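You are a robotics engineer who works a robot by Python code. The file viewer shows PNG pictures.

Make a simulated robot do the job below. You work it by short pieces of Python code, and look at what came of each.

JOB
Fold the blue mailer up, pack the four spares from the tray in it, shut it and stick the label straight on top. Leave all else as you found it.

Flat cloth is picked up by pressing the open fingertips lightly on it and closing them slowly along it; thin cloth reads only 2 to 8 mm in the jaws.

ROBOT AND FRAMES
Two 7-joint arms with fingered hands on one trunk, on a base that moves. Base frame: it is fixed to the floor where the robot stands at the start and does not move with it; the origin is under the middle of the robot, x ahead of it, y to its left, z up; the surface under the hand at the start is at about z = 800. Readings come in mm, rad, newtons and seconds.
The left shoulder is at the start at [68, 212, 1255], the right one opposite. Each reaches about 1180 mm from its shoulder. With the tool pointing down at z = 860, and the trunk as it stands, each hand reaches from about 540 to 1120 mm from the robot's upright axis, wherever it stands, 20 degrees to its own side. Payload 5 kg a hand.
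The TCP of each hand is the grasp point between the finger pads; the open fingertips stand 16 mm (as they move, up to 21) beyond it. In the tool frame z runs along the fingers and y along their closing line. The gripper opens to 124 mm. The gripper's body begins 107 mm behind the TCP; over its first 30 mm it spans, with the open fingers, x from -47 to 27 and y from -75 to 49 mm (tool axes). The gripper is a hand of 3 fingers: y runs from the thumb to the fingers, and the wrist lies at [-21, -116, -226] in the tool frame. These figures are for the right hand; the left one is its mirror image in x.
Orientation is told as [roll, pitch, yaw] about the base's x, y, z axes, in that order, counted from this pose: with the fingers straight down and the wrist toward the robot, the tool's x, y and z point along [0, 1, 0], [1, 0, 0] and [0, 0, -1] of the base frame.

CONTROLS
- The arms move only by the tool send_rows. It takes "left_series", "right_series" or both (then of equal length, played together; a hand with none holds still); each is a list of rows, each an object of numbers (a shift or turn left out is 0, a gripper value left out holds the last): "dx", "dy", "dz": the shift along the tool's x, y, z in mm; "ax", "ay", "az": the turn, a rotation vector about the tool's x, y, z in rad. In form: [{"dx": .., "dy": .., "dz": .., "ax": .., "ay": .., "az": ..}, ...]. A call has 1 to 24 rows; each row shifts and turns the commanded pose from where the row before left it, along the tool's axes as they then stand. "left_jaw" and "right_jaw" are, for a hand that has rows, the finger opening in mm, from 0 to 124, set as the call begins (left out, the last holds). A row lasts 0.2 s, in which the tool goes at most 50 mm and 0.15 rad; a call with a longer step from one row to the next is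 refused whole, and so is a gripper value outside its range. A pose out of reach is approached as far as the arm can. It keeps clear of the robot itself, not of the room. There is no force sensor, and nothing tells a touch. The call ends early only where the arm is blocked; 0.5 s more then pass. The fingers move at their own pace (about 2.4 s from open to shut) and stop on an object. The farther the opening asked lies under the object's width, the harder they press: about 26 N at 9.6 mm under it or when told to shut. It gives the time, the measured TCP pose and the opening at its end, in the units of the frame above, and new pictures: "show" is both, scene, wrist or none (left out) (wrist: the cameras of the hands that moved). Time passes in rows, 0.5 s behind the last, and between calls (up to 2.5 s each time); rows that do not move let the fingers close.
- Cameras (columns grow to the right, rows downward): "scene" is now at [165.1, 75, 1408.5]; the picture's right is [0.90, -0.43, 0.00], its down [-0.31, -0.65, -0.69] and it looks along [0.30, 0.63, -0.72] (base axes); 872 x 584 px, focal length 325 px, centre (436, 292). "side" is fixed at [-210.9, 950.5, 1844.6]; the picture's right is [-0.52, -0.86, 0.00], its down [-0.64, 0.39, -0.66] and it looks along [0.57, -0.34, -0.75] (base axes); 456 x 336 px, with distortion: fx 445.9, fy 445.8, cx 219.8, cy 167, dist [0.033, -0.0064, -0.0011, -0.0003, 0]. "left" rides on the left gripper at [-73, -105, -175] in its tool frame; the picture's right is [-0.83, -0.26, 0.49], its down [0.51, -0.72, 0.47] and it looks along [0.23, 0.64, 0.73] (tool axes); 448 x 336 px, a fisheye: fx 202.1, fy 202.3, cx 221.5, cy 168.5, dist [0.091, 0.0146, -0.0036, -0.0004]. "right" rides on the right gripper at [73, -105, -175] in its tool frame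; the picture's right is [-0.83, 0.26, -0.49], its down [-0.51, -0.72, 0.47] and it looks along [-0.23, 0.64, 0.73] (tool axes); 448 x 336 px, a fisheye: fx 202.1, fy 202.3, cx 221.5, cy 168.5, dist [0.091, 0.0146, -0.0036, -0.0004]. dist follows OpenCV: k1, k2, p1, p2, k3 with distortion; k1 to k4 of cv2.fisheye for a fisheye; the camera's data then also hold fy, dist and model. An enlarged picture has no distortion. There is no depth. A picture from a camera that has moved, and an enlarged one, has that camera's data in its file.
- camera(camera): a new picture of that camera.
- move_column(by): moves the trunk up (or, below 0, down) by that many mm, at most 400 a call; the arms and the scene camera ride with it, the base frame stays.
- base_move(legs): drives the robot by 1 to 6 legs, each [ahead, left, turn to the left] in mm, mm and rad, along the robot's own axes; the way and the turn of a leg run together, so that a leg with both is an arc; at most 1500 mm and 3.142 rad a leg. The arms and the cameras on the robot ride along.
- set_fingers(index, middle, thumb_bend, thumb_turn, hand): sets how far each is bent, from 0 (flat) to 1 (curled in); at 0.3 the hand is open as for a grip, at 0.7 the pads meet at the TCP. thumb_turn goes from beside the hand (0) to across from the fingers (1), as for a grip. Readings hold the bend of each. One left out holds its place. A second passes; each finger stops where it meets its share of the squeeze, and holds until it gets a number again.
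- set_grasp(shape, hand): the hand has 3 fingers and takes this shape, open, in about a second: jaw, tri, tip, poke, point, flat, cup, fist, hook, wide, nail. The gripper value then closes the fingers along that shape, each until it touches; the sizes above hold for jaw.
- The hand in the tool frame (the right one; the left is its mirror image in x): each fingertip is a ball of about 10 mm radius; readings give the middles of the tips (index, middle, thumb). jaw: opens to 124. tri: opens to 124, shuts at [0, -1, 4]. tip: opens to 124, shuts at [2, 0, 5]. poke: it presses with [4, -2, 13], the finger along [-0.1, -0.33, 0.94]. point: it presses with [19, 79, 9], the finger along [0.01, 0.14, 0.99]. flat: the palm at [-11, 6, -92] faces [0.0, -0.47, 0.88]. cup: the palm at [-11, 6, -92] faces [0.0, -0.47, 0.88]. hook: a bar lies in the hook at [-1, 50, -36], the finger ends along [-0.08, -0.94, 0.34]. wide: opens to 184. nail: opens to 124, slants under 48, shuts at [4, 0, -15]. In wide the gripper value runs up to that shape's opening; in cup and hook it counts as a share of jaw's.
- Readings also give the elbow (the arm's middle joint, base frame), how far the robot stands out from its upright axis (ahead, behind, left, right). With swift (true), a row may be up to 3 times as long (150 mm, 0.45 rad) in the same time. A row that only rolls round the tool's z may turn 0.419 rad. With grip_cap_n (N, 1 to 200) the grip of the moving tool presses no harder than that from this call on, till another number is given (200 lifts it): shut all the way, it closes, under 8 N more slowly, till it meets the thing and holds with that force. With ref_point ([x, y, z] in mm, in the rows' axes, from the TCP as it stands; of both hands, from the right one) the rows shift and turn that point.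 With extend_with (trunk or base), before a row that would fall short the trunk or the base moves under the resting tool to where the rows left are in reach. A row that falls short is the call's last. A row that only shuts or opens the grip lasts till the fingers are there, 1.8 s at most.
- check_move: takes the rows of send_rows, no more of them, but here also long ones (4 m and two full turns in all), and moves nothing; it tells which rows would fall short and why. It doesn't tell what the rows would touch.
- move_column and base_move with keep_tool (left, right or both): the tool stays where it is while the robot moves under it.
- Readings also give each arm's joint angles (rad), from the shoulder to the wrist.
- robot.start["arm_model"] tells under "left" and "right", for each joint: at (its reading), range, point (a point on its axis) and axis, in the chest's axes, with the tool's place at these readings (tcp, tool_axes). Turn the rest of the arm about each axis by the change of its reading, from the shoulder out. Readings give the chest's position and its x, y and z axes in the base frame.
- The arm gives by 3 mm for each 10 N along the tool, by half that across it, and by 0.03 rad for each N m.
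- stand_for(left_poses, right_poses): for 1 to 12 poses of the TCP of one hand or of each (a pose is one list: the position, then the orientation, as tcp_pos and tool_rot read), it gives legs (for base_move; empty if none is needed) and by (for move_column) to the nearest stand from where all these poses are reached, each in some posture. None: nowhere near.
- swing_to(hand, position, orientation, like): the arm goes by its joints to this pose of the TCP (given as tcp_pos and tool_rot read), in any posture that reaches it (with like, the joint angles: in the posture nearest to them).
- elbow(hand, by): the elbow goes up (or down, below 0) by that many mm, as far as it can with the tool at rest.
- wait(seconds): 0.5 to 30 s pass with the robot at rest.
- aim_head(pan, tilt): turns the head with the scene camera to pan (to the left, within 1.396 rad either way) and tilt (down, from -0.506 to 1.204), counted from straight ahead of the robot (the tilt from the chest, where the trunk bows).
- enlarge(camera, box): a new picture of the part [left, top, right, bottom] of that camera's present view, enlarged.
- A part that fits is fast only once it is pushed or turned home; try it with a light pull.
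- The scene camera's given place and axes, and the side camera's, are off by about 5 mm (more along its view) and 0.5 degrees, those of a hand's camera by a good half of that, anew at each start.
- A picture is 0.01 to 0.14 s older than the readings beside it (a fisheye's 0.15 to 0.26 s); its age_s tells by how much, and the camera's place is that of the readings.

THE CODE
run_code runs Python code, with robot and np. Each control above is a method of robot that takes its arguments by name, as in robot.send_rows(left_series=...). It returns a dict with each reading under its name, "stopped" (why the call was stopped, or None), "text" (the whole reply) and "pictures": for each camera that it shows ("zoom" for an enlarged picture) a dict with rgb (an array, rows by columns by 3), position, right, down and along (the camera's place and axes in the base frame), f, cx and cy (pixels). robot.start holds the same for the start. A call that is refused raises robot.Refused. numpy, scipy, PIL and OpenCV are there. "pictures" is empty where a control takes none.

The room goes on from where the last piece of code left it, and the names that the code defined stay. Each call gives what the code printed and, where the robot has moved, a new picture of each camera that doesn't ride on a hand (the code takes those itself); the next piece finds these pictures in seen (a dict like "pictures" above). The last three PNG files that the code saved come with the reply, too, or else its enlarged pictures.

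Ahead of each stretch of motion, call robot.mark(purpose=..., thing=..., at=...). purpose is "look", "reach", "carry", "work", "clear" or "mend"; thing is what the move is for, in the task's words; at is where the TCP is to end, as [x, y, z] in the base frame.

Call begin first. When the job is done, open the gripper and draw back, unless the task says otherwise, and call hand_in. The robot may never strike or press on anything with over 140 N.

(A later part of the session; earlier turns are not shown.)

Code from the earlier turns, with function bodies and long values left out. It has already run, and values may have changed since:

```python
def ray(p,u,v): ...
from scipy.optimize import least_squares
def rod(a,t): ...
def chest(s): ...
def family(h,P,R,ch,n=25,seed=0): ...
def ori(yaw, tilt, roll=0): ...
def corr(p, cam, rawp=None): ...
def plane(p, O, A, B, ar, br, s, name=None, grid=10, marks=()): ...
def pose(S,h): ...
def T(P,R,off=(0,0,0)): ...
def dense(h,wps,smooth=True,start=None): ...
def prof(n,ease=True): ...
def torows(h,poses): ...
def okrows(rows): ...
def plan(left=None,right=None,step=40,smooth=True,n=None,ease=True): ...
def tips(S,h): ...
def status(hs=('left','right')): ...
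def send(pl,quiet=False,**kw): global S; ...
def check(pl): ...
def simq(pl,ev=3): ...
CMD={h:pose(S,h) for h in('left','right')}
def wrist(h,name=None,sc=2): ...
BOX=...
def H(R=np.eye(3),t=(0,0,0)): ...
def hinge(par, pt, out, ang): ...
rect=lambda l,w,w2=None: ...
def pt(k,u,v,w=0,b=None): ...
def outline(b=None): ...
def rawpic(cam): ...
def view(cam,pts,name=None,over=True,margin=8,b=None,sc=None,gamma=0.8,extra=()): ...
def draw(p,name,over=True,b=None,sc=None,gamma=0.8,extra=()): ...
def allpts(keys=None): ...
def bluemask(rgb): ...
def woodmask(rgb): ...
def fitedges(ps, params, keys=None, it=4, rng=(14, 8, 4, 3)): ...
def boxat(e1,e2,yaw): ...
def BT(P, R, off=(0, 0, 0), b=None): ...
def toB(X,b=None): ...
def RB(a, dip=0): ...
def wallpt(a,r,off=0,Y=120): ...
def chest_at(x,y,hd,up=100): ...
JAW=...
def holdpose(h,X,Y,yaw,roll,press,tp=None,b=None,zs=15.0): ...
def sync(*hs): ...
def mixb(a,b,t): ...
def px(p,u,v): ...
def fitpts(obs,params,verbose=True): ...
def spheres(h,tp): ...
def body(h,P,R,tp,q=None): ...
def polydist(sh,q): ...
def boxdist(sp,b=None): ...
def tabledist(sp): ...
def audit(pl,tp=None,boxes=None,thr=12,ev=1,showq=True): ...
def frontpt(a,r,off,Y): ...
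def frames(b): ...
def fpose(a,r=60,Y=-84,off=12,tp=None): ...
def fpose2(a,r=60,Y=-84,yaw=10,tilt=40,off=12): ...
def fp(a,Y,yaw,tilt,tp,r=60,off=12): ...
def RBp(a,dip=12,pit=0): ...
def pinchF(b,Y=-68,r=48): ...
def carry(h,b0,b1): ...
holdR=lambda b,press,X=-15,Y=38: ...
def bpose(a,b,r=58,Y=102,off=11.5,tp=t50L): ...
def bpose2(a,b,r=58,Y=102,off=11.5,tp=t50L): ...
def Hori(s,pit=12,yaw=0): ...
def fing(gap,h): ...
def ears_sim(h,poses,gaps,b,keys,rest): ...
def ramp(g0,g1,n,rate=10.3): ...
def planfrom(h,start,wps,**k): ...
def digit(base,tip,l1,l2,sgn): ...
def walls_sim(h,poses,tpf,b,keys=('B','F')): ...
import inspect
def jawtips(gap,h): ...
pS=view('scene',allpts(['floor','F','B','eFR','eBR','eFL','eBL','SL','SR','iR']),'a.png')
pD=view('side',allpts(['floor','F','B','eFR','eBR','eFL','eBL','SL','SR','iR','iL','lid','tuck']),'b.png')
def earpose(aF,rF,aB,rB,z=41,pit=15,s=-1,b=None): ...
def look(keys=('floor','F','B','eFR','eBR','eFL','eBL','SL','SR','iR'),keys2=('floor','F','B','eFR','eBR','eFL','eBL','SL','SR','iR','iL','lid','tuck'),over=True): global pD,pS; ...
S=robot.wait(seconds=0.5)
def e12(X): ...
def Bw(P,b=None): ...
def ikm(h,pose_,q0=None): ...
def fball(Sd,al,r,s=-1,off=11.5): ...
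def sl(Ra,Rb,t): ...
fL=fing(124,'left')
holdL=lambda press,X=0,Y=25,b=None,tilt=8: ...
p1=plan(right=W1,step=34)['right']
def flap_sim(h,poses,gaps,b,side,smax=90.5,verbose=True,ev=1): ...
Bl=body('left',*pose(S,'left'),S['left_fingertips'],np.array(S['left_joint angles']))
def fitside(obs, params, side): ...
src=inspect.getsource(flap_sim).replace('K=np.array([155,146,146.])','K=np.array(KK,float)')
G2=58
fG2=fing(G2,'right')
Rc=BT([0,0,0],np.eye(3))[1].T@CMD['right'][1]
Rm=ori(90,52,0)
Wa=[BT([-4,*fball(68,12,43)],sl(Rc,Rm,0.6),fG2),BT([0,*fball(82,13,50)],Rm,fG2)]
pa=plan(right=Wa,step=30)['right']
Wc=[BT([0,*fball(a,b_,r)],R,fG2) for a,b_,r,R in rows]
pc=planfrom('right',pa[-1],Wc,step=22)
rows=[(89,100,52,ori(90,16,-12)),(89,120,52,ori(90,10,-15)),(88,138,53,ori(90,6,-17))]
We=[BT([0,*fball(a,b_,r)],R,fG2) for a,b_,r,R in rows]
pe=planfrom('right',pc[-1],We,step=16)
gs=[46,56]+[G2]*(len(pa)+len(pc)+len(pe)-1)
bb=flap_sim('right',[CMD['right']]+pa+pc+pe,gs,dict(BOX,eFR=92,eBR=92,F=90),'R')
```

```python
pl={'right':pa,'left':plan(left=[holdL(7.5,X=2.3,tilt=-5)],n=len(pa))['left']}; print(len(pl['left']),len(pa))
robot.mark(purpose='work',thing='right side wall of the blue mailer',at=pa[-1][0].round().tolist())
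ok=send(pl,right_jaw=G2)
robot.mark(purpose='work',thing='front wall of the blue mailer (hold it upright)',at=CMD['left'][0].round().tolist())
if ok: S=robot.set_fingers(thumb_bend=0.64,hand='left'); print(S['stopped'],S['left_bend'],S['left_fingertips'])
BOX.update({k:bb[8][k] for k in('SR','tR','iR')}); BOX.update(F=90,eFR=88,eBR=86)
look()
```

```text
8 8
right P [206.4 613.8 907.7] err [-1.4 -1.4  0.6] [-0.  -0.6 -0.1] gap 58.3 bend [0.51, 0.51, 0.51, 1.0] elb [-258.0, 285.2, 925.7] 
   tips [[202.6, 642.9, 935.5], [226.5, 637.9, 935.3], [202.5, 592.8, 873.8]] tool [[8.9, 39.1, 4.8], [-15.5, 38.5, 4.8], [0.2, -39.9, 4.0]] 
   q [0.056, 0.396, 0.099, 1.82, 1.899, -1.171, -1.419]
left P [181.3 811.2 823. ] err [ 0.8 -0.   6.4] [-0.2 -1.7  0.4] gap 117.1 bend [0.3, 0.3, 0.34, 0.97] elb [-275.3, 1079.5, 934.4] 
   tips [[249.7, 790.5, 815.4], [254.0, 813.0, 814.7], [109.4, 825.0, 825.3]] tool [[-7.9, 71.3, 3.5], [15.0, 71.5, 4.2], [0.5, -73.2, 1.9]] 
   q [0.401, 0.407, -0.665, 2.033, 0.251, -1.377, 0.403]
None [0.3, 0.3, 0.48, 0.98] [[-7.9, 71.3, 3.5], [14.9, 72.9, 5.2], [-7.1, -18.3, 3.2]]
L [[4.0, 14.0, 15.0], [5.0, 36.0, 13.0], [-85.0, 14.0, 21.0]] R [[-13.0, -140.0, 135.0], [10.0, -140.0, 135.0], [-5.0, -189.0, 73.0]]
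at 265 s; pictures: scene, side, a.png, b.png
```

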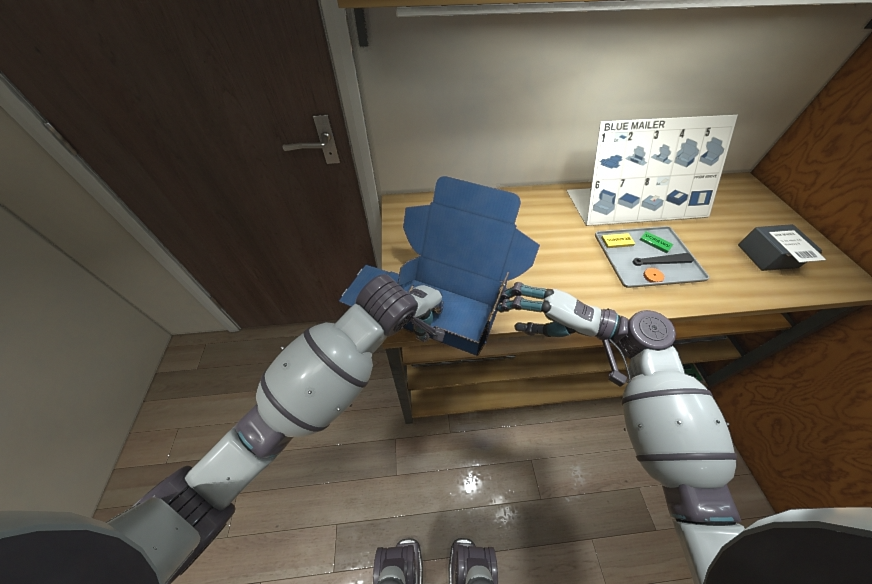

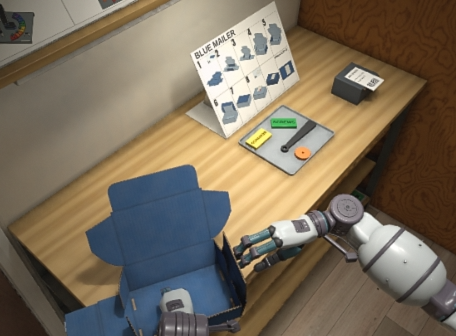

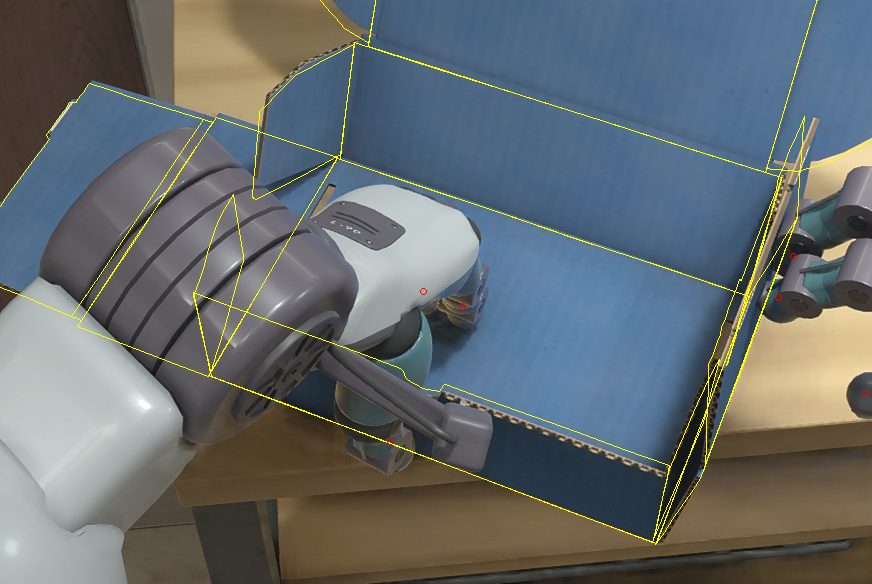

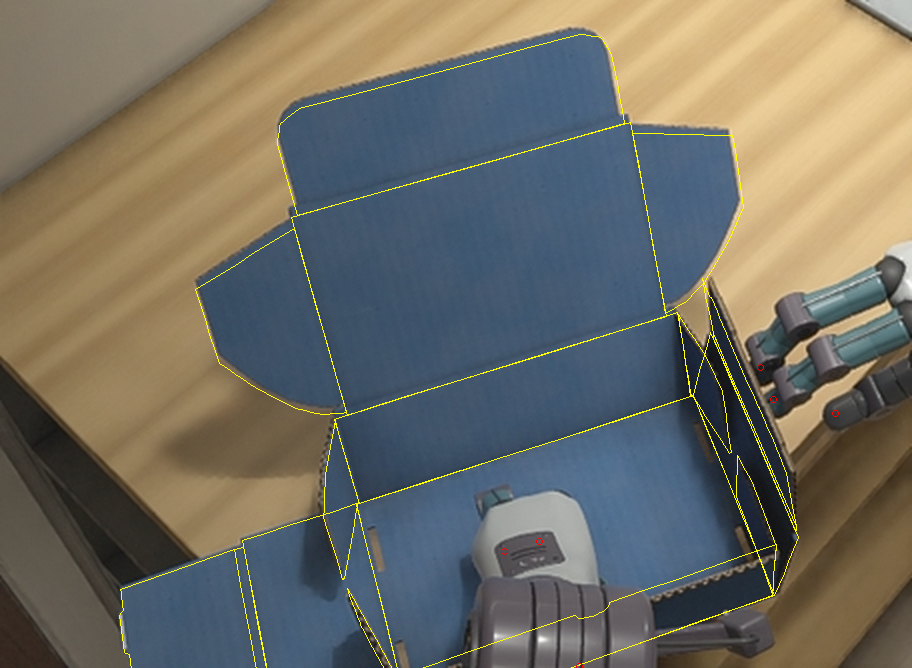

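```python
S=robot.wait(seconds=0.5); status(); print(toB(tips(S,'left')).round(1))
pS=view('scene',np.vstack([allpts(['SR','iR','eFR','eBR']),Bw([-77,0,78])]),'a.png',margin=10)
pL=view('left',allpts(['SR','iR','eFR','eBR']),'c.png',margin=15)
pR=view('right',allpts(['SR','iR','eFR','eBR']),'b.png',margin=15)
```

```text
left P [181.  810.6 823.2] err [ 0.5 -0.6  6.6] [-0.2 -1.7  0.4] gap 74.8 bend [0.3, 0.3, 0.49, 0.98] elb [-275.3, 1079.5, 934.4] 
   tips [[249.4, 789.9, 815.6], [255.0, 812.1, 813.8], [160.7, 807.7, 820.9]] tool [[-7.9, 71.3, 3.5], [14.9, 72.9, 5.2], [-6.6, -19.3, 3.4]] 
   q [0.4, 0.408, -0.665, 2.033, 0.25, -1.377, 0.403]
right P [206.3 614.1 908. ] err [-1.5 -1.1  0.9] [-0.1 -0.6 -0.1] gap 57.1 bend [0.51, 0.51, 0.51, 1.0] elb [-253.9, 287.7, 926.4] 
   tips [[203.4, 642.7, 935.2], [226.5, 638.2, 935.6], [202.4, 593.1, 874.1]] tool [[8.0, 38.5, 4.9], [-15.5, 38.5, 4.8], [0.2, -39.9, 4.0]] 
   q [0.056, 0.396, 0.099, 1.82, 1.899, -1.169, -1.417]
[[  4.1  13.6  15.1]
 [  5.4  36.4  13.3]
 [-86.4  14.3  20.4]]
at 265 s; pictures: scene, side, a.png, c.png, b.png
```

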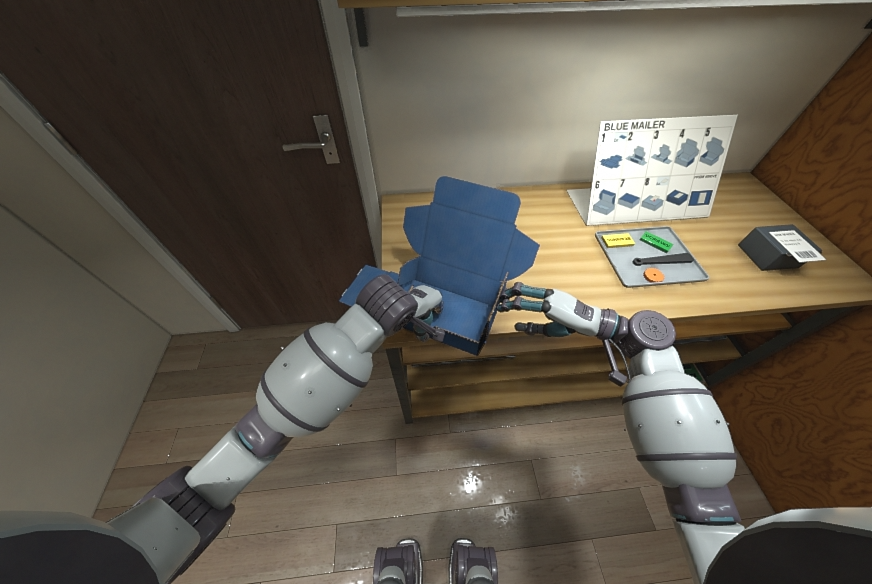

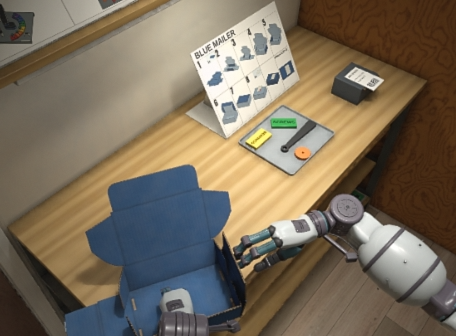

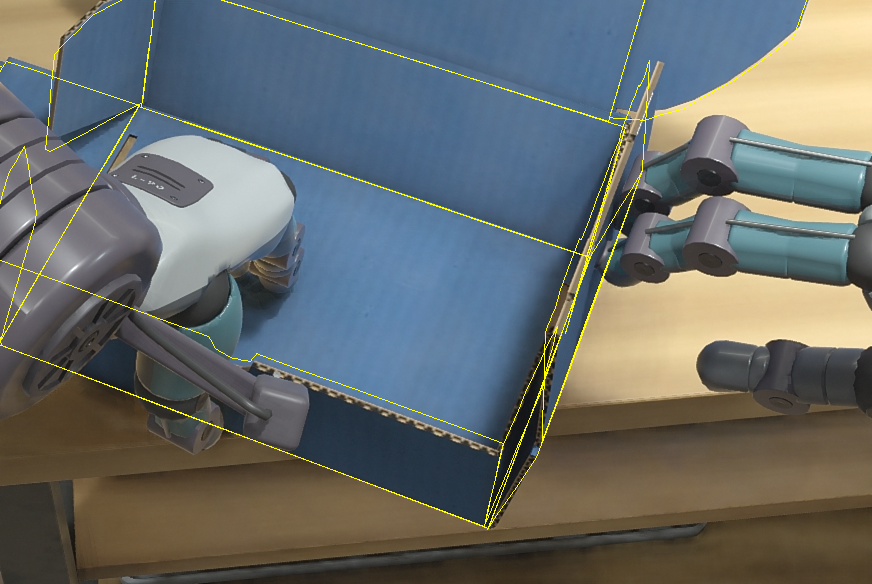

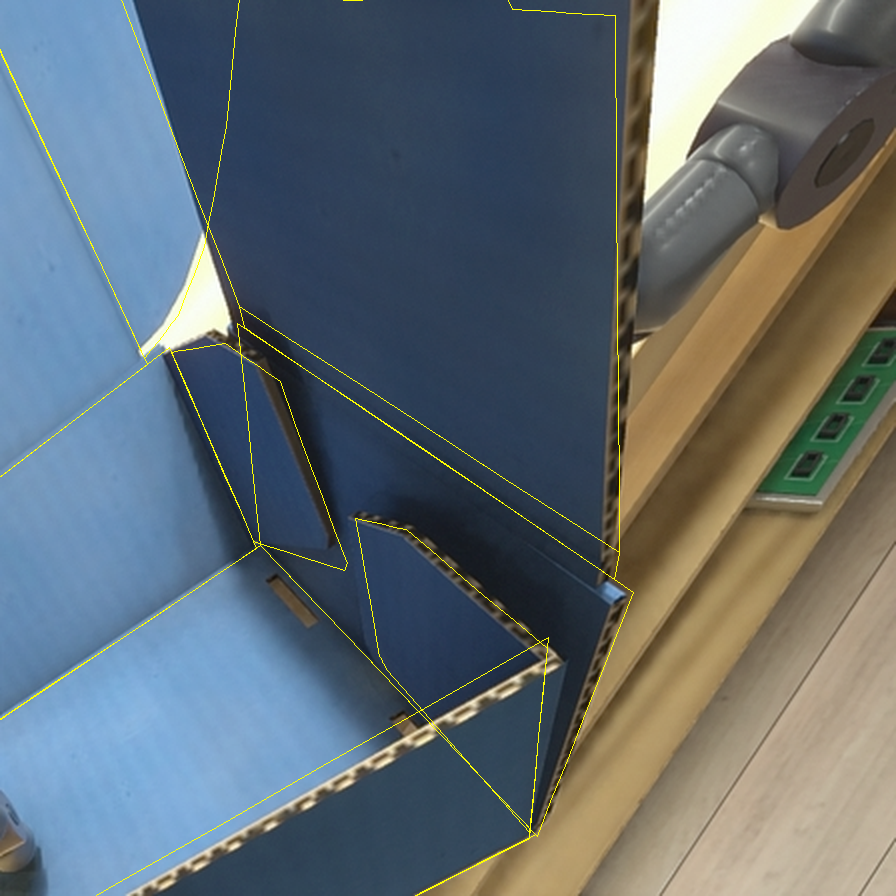

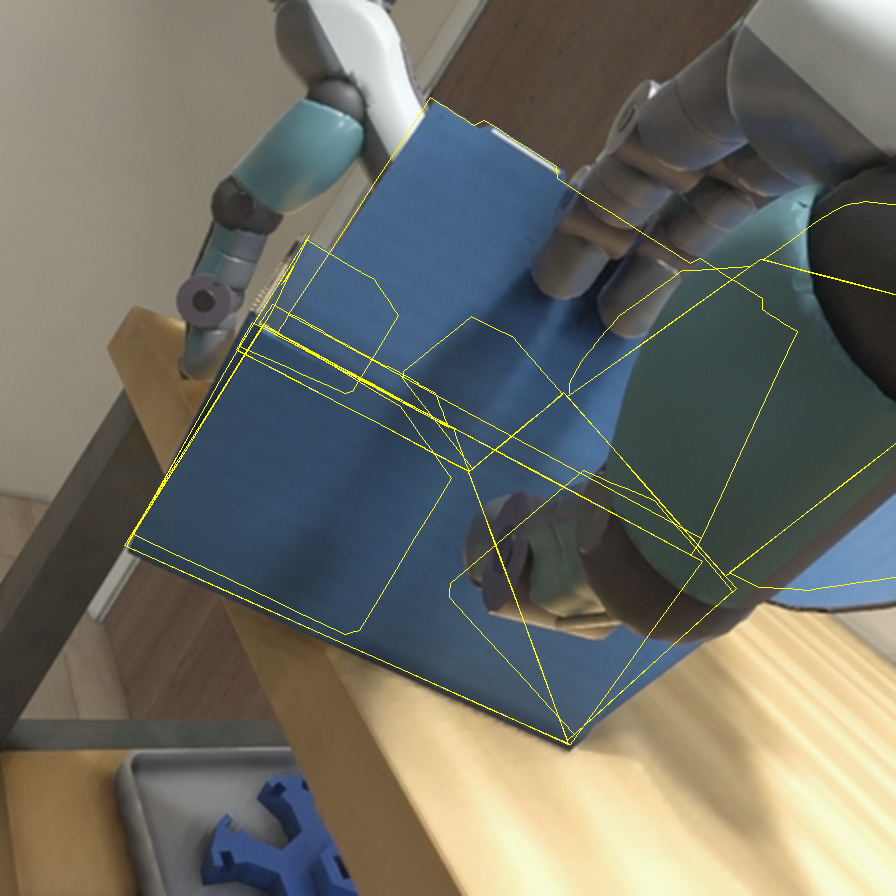

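```python
BOX.update(F=86,B=67)
fitside([(pL,(560,660),'F',(76,118.3)),(pL,(165,347),'B',(74.5,-118.3)),(pL,(352,517),'eFR',(72.3,-59)),(pL,(262,362),'eBR',(72.3,59)),(pL,(331,546),'eBR',(70,4)),(pL,(626,598),'SR',(76.7,-77.5)),
  (pS,(499,452),'F',(76,118.3)),(pS,(659,63),'iR',(73.5,71)),(pS,(557,331),'iR',(73.5,-71)),(pR,(428,100),'iR',(73.5,-71)),(pS,(57,38),'eBL',(72.3,-59))],['F','B','eFR','eBR','SR'],'R')
ex=[tips(S,'left')[2]]+[pt('F',u,-14,-1.2) for u in(0,20,40,60,76)]
pR2=view('right',np.array(ex+[Bw([-150,14,60]),Bw([-120,14,120])]),'b.png',margin=12,extra=ex,over=False)
```

```text
{'F': 86.6, 'B': 63.85, 'eFR': 89.93, 'eBR': 86.75, 'SR': 81.35} alpha 12.0 res [1.5 0.8 0.1 0.9 1.7 0.4 0.4 0.2 1.8 2.  1.7]
at 265 s; pictures: b.png
```

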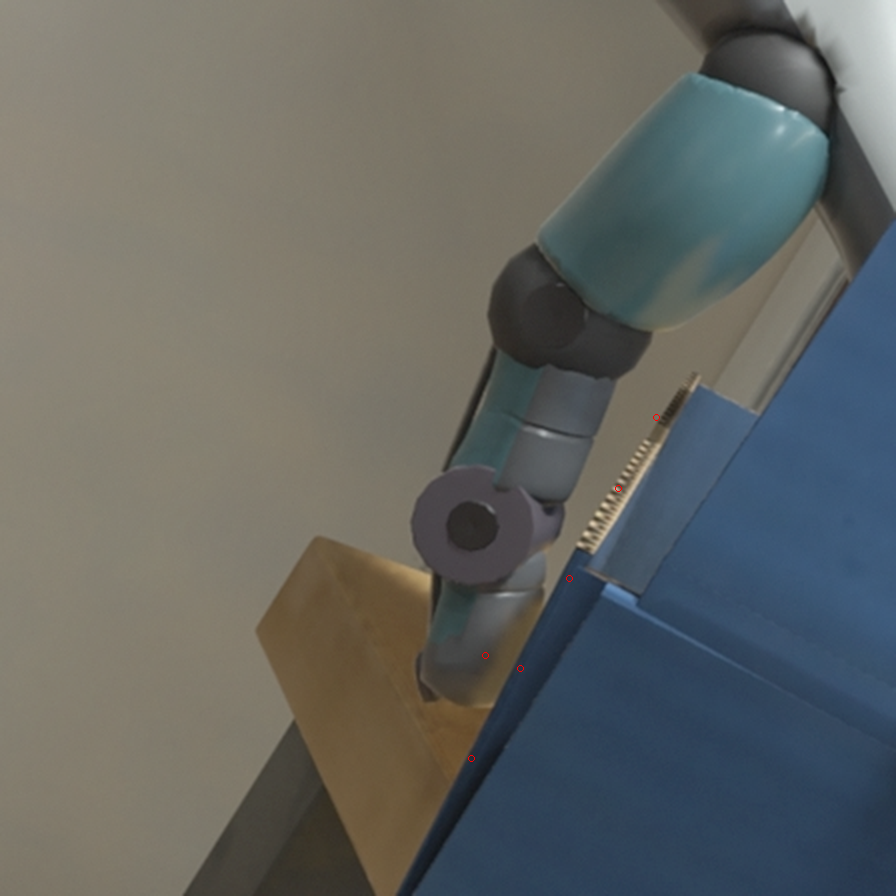

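```python
S=robot.set_fingers(thumb_bend=0.662,hand='left'); print(S['stopped'],S['left_bend'],S['left_fingertips'])
pL=view('left',allpts(['SR','eFR','eBR']),'c.png',margin=15,b=dict(BOX,F=90))
```

```text
None [0.3, 0.3, 0.47, 0.98] [[-7.9, 71.3, 3.5], [14.9, 72.9, 5.2], [-5.2, -24.7, 4.9]]
at 266 s; pictures: scene, side, c.png
```

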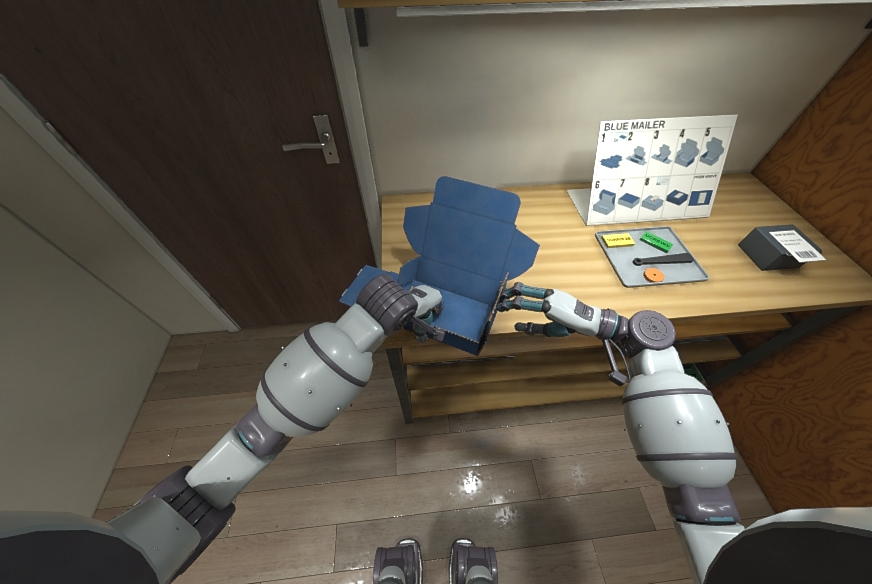

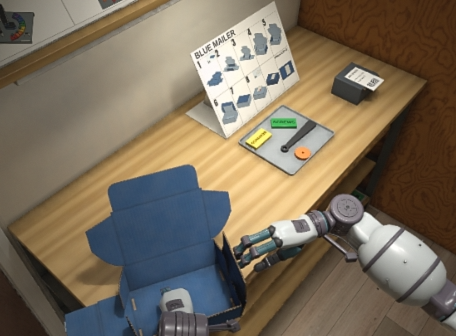

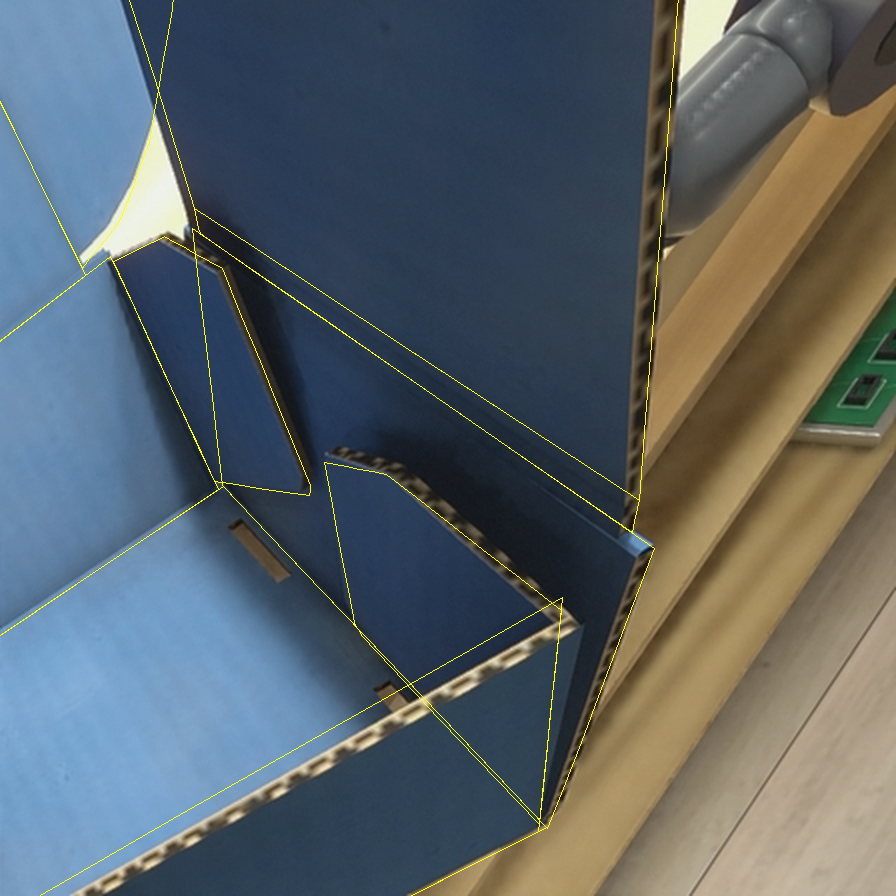

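```python
S=robot.send_rows(left_series=[{}],grip_cap_n=200); print(S['left_bend'],S['left_fingertips'])
S=robot.set_fingers(thumb_bend=0.69,hand='left'); print(S['stopped'],S['left_bend'],S['left_fingertips']); print(S['text'][:200])
pL=view('left',allpts(['SR','eFR','eBR']),'c.png',margin=15,b=dict(BOX,F=90))
```

```text
[0.3, 0.3, 0.47, 0.98] [[-7.9, 71.3, 3.5], [14.9, 72.9, 5.2], [-5.2, -24.7, 4.9]]
None [0.3, 0.28, 0.71, 0.99] [[-7.9, 71.3, 3.5], [15.7, 75.2, 3.2], [-6.6, -10.1, 3.3]]
t: 267.4
left_tcp_pos: [181.1, 811.7, 821.8]
left_tool_rot: [0.002, 0.058, -0.183]
left_finger_gap: 66.7
left_shape: fingers
left_bend: [0.3, 0.28, 0.71, 0.99]
left_fingertips: [[-7.9, 71.3, 3.5], [15
at 267 s; pictures: scene, side, c.png
```

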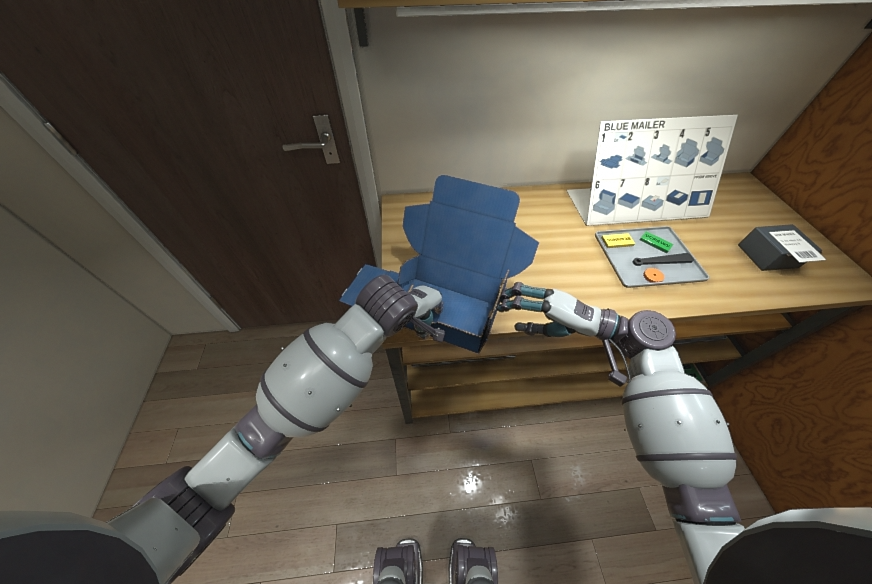

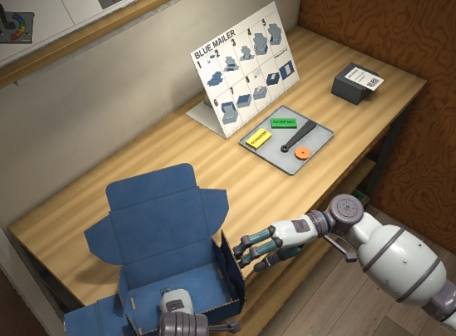

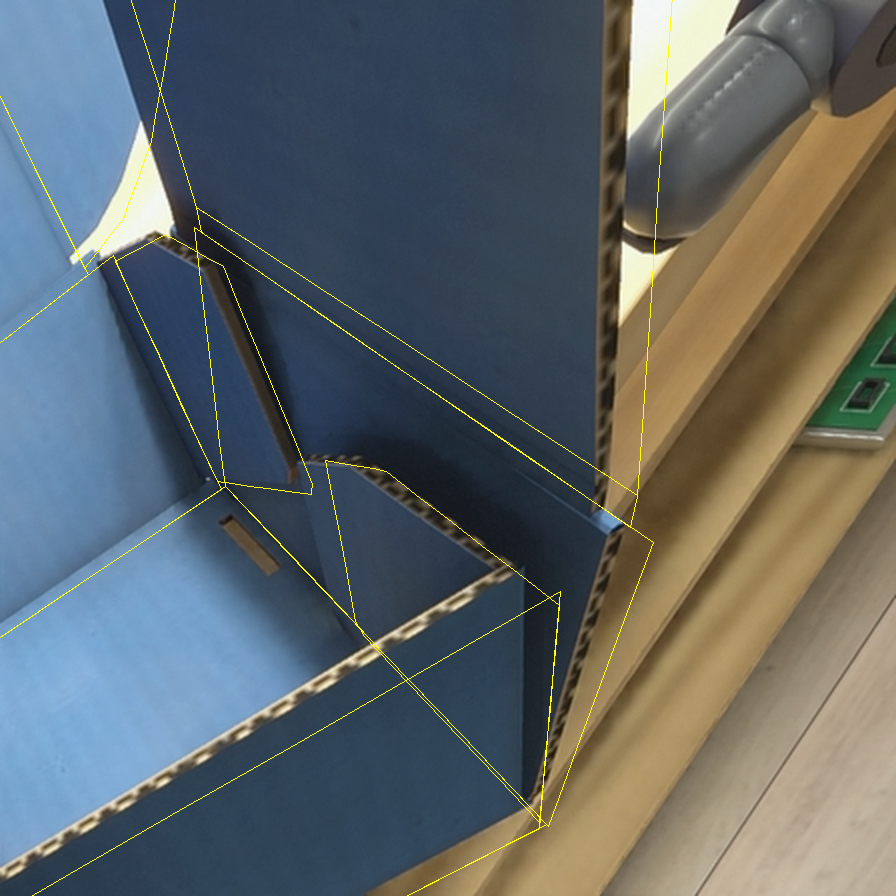

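```python
look()
```

```text
L [[4.0, 15.0, 14.0], [8.0, 38.0, 14.0], [-77.0, 15.0, 19.0]] R [[-14.0, -141.0, 135.0], [10.0, -140.0, 135.0], [-5.0, -189.0, 74.0]]
at 267 s; pictures: a.png, b.png
```

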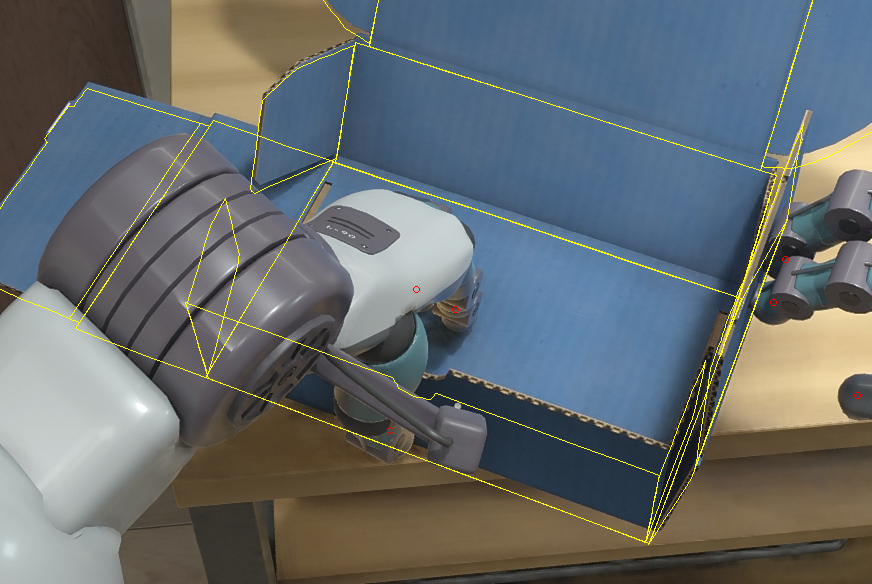

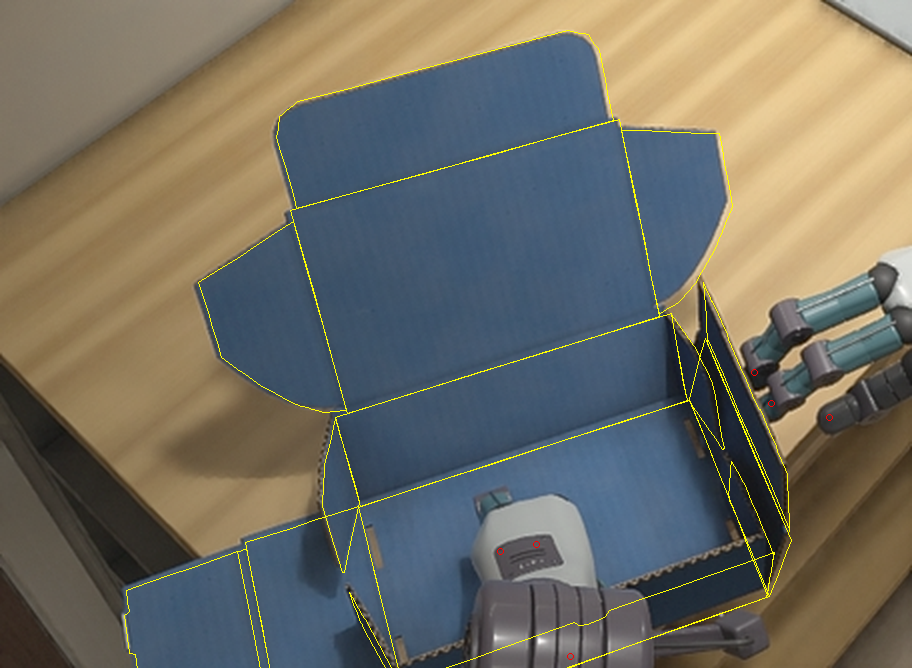

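```python
BOX.update(F=92,x=BOX['x']+4)
fitside([(pL,(519,569),'F',(76,118.3)),(pL,(529,800),'floor',(-77,-120)),(pL,(250,545),'floor',(41.5,-114.7)),(pL,(98,262),'B',(74.5,-118.3)),(pL,(305,461),'eFR',(72.3,-59)),(pL,(209,268),'eBR',(72.3,59)),(pL,(293,478),'eBR',(70,4)),(pL,(620,526),'SR',(76.7,-77.5)),
  (pS,(668,446),'F',(76,118.3)),(pS,(809,111),'iR',(73.5,71)),(pS,(651,535),'floor',(-77,-120)),(pS,(89,83),'iL',(73.5,-71)),(pD,(124,585),'iL',(73.5,-71)),(pD,(374,545),'floor',(41.5,114.7)),(pD,(695,438),'floor',(41.5,-114.7)),(pD,(286,211),'lid',(150,110)),(pD,(617,118),'lid',(150,-110))],['x','y','yaw','F','B','lid','eFR','eBR','SR'],'R')
draw(pS,'a.png');draw(pL,'c.png')
S=robot.wait(seconds=0.5); status(['left']); print(toB(tips(S,'left')).round(1))
```

```text
{'x': 248.31, 'y': 777.46, 'yaw': -10.57, 'F': 92.7, 'B': 63.78, 'lid': -1.3, 'eFR': 89.83, 'eBR': 86.59, 'SR': 81.27} alpha 10.8 res [1.5 1.7 0.3 2.  0.8 1.4 1.2 0.3 1.3 0.9 1.2 0.2 0.9 0.4 0.3 0.7 0.2]
left P [181.3 811.6 821.9] err [0.8 0.4 5.3] [-0.2 -1.7  0.3] gap 66.8 bend [0.3, 0.28, 0.7, 0.99] elb [-276.0, 1077.0, 934.7] 
   tips [[249.6, 790.8, 814.3], [257.8, 813.3, 814.4], [170.0, 807.0, 819.2]] tool [[-7.9, 71.3, 3.5], [15.7, 75.2, 3.2], [-6.6, -10.1, 3.3]] 
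   q [0.4, 0.408, -0.665, 2.033, 0.251, -1.377, 0.401]
[[ -1.2  13.3  13.8]
 [  2.8  36.9  13.9]
 [-82.4  14.7  18.7]]
at 268 s; pictures: scene, side, a.png, c.png
```

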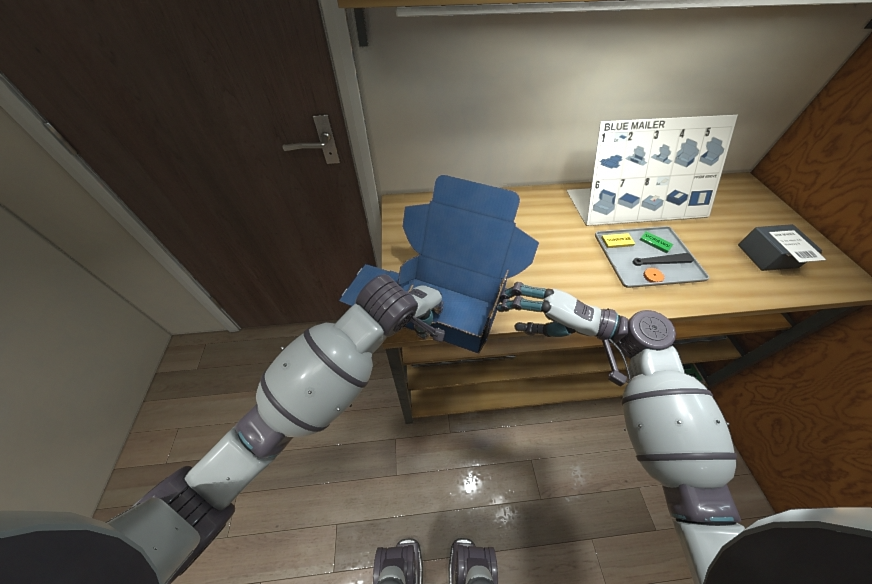

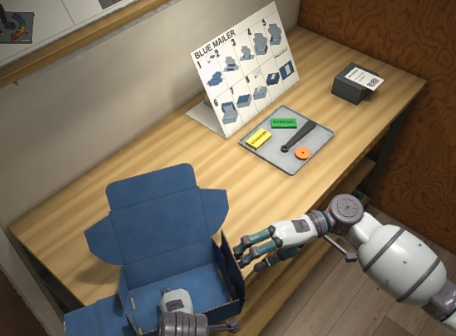

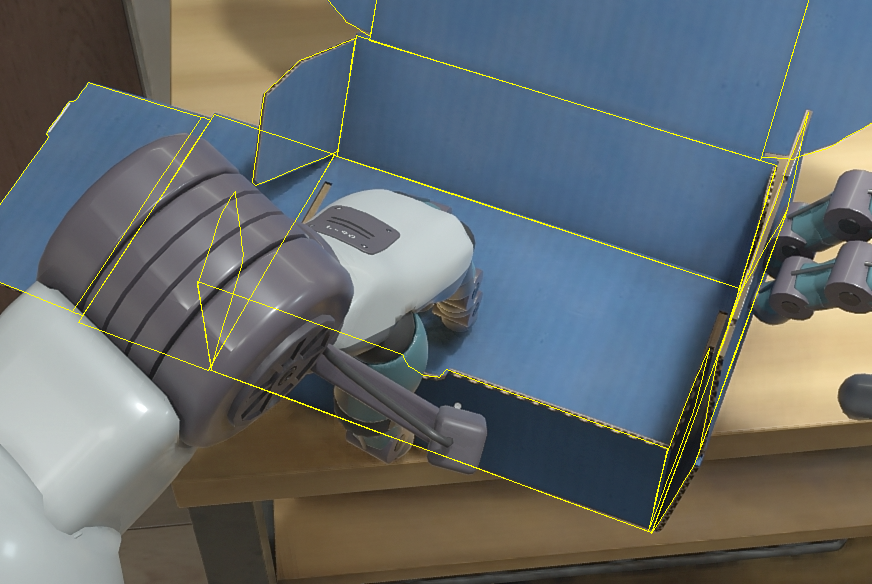

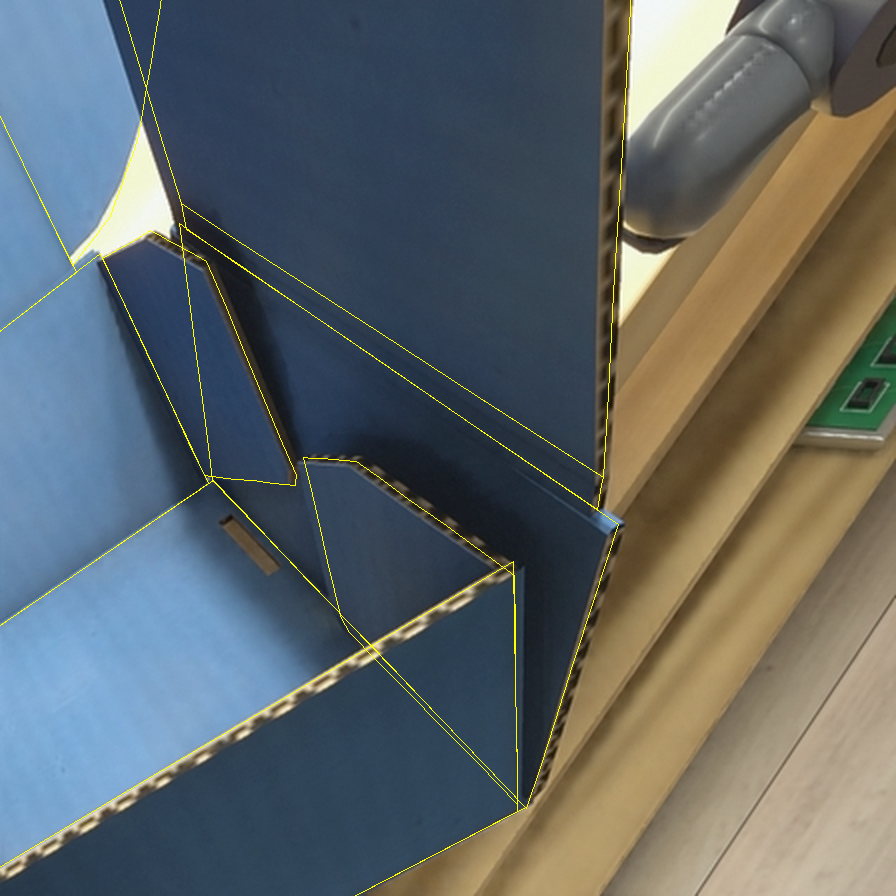

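```python
rows=[(90,20,52,ori(90,46,-2)),(90,45,53,ori(90,36,-5)),(90,65,53,ori(90,28,-8)),(90,80,52,ori(90,22,-10))]
Wc=[BT([0,*fball(a,b_,r)],R,fG2) for a,b_,r,R in rows]; pc=plan(right=Wc,step=20)['right']; print(len(pc))
robot.mark(purpose='work',thing='right inner wall of the blue mailer',at=pc[-1][0].round().tolist())
ok=send({'right':pc})
BOX.update(SR=90,tR=40,iR=40,eBR=110)
look()
pL=view('left',allpts(['SR','eFR','eBR','iR']),'c.png',margin=15)
```

```text
9
right P [223.6 672.  898.2] err [-3.4 -2.7  5.1] [ 0.4 -0.3  0. ] gap 58.0 bend [0.52, 0.51, 0.51, 1.0] elb [-178.6, 255.5, 950.7] 
   tips [[220.5, 710.7, 907.5], [242.8, 707.0, 911.1], [220.2, 636.7, 879.5]] tool [[8.4, 38.8, 4.2], [-14.5, 39.1, 4.8], [0.2, -39.9, 4.0]] 
   q [0.211, 0.525, -0.194, 2.028, 1.213, -1.07, -0.939]
L [[-1.0, 13.0, 14.0], [3.0, 37.0, 14.0], [-83.0, 14.0, 19.0]] R [[-15.0, -71.0, 107.0], [8.0, -70.0, 111.0], [-2.0, -144.0, 79.0]]
at 270 s; pictures: scene, side, a.png, b.png, c.png
```

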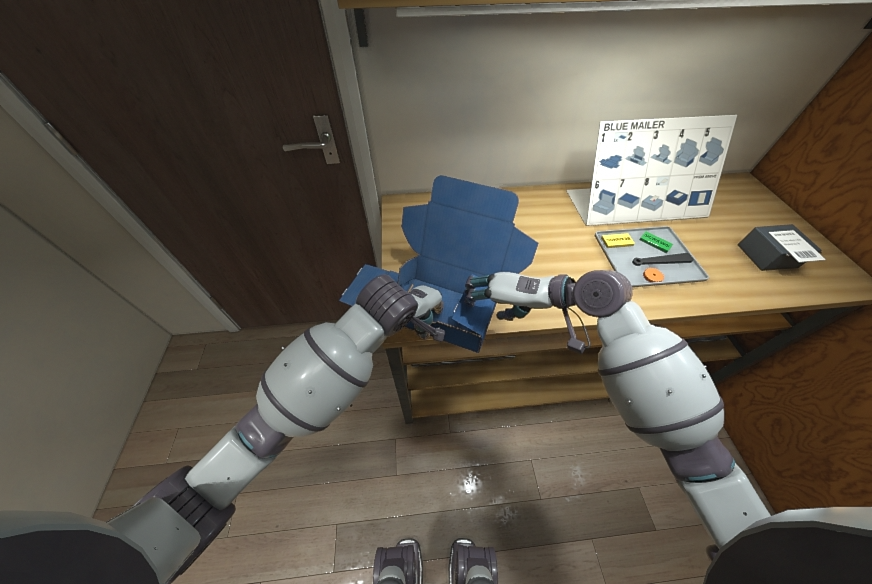

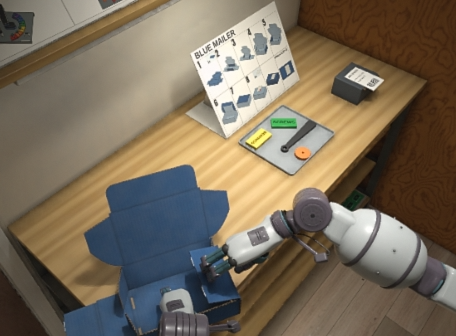

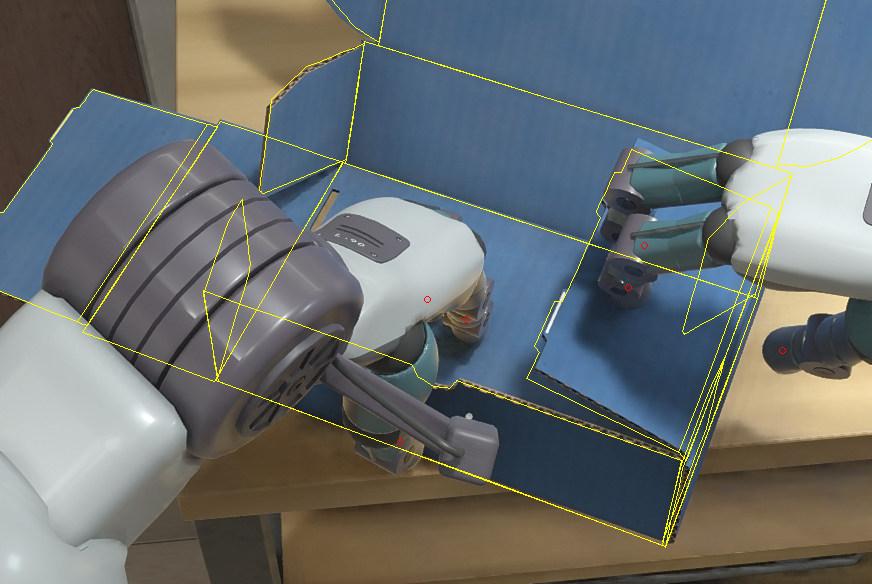

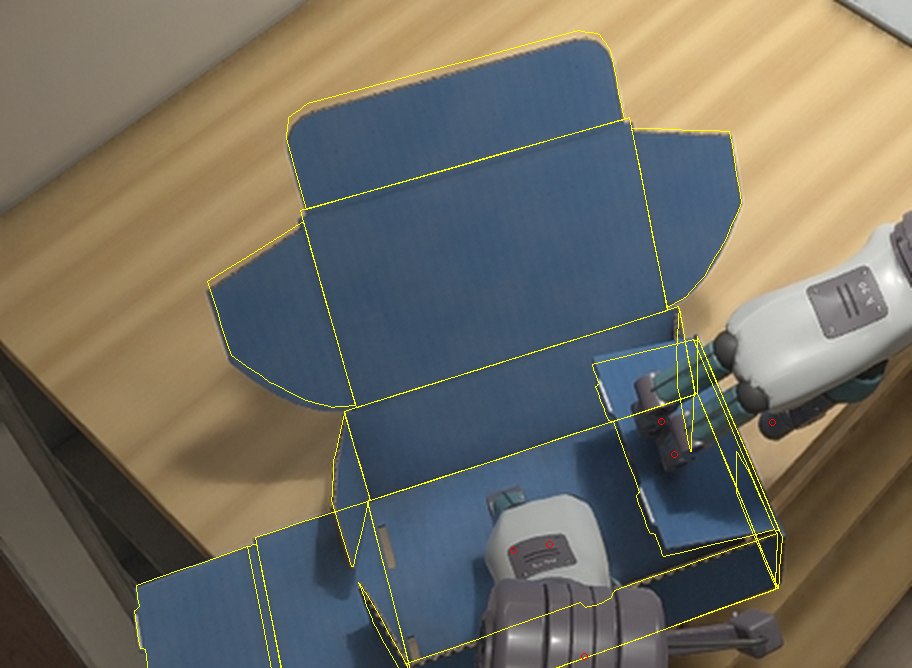

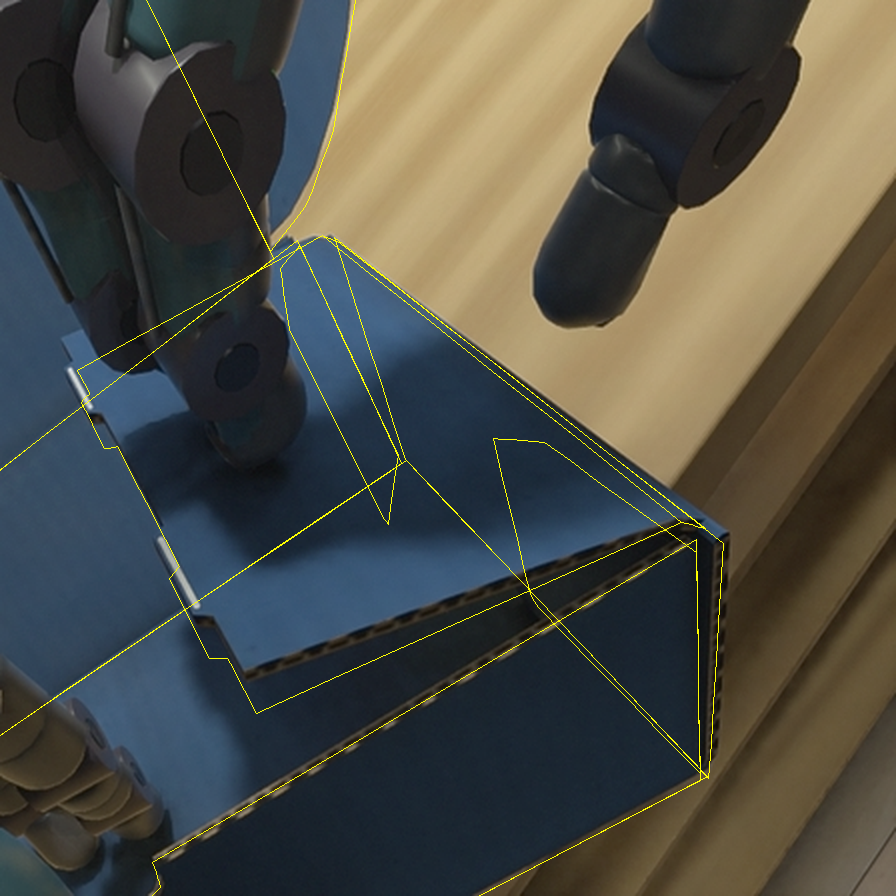

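```python
fitside([(pL,(246,675),'iR',(73.5,-71)),(pL,(63,340),'iR',(73.5,71)),(pL,(726,538),'SR',(76.7,-77.5)),(pS,(533,368),'iR',(73.5,-71)),(pS,(638,139),'iR',(73.5,71)),(pD,(593,357),'iR',(73.5,71)),(pD,(299,218),'lid',(150,110)),(pD,(627,124),'lid',(150,-110)),(pS,(268,104),'eBL',(72.3,-59)),(pS,(365,42),'B',(74.5,118.3)),(pD,(331,500),'eBL',(72.3,-59)),(pD,(352,565),'eBL',(70,-4))],['B','lid','SR','eBL'],'R')
cL=np.array([15.7,75.5,-12.])
def earpress(Bd,u=44,lift=0,pit=10):
    b=dict(BOX,B=Bd); M=frames(b)['eBL']; v=-np.interp(u,[0,47],[73,71]); p=toB((M@[u,v-10-lift,0,1])[:3])
    return BT(p,Hori(1,pit,0),cL),p
for Bd in(65,70,76,82,88): print(Bd,earpress(Bd)[1].round(1),[(k,round(d,1),l) for k,(d,l) in boxdist(body('left',*earpress(Bd)[0],JAW['left']),dict(BOX,B=Bd)).items() if d<20])
WL=[BT([3,30,45],ori(0,-4,-3),fL),BT([12,62,98],ori(0,-2,-28),fL),BT([45,108,122],Hori(1,28,0),fL),earpress(BOX['B'],lift=14)[0],earpress(BOX['B'],lift=3)[0]]
pl=plan(left=WL,step=33); print(len(pl['left'])); audit(pl,tp={'left':JAW['left']},thr=12); check(pl)
```

```text
{'B': 64.19, 'lid': 0.8, 'SR': 90.23, 'eBL': 73.55} alpha 72.8 res [0.2 1.1 1.  1.  0.7 0.9 1.9 4.  2.1 0.6 1.1 1.4]
65 [ 73.  130.8  92.9] [('F', np.float64(16.6), 'thumb'), ('eFL', np.float64(19.9), 'thumb'), ('eBL', np.float64(-2.5), 'middle')]
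70 [ 65.1 130.8  92.2] [('F', np.float64(17.5), 'thumb'), ('eBL', np.float64(-1.6), 'middle')]
76 [ 55.7 130.8  90.4] [('eBL', np.float64(-0.9), 'middle')]
82 [ 46.5 130.8  87.7] [('eBL', np.float64(-0.2), 'middle')]
88 [ 37.7 130.8  84.1] [('eBL', np.float64(0.5), 'middle')]
14
0 l floor 9 middle
12 l eBL 9 middle
13 l eBL -0 middle
left q end [ 0.45  0.28 -0.09  1.39  1.7  -1.29  0.01] min margin 0.45 j 4 elb [-237. 1046.  932.]
14 rows: every row is in reach
left fingertips at the last pose, as now bent (base frame): [[339.0, 875.0, 917.0], [344.0, 878.0, 893.0], [259.0, 890.0, 915.0]]
at 270 s; pictures: scene, side
```

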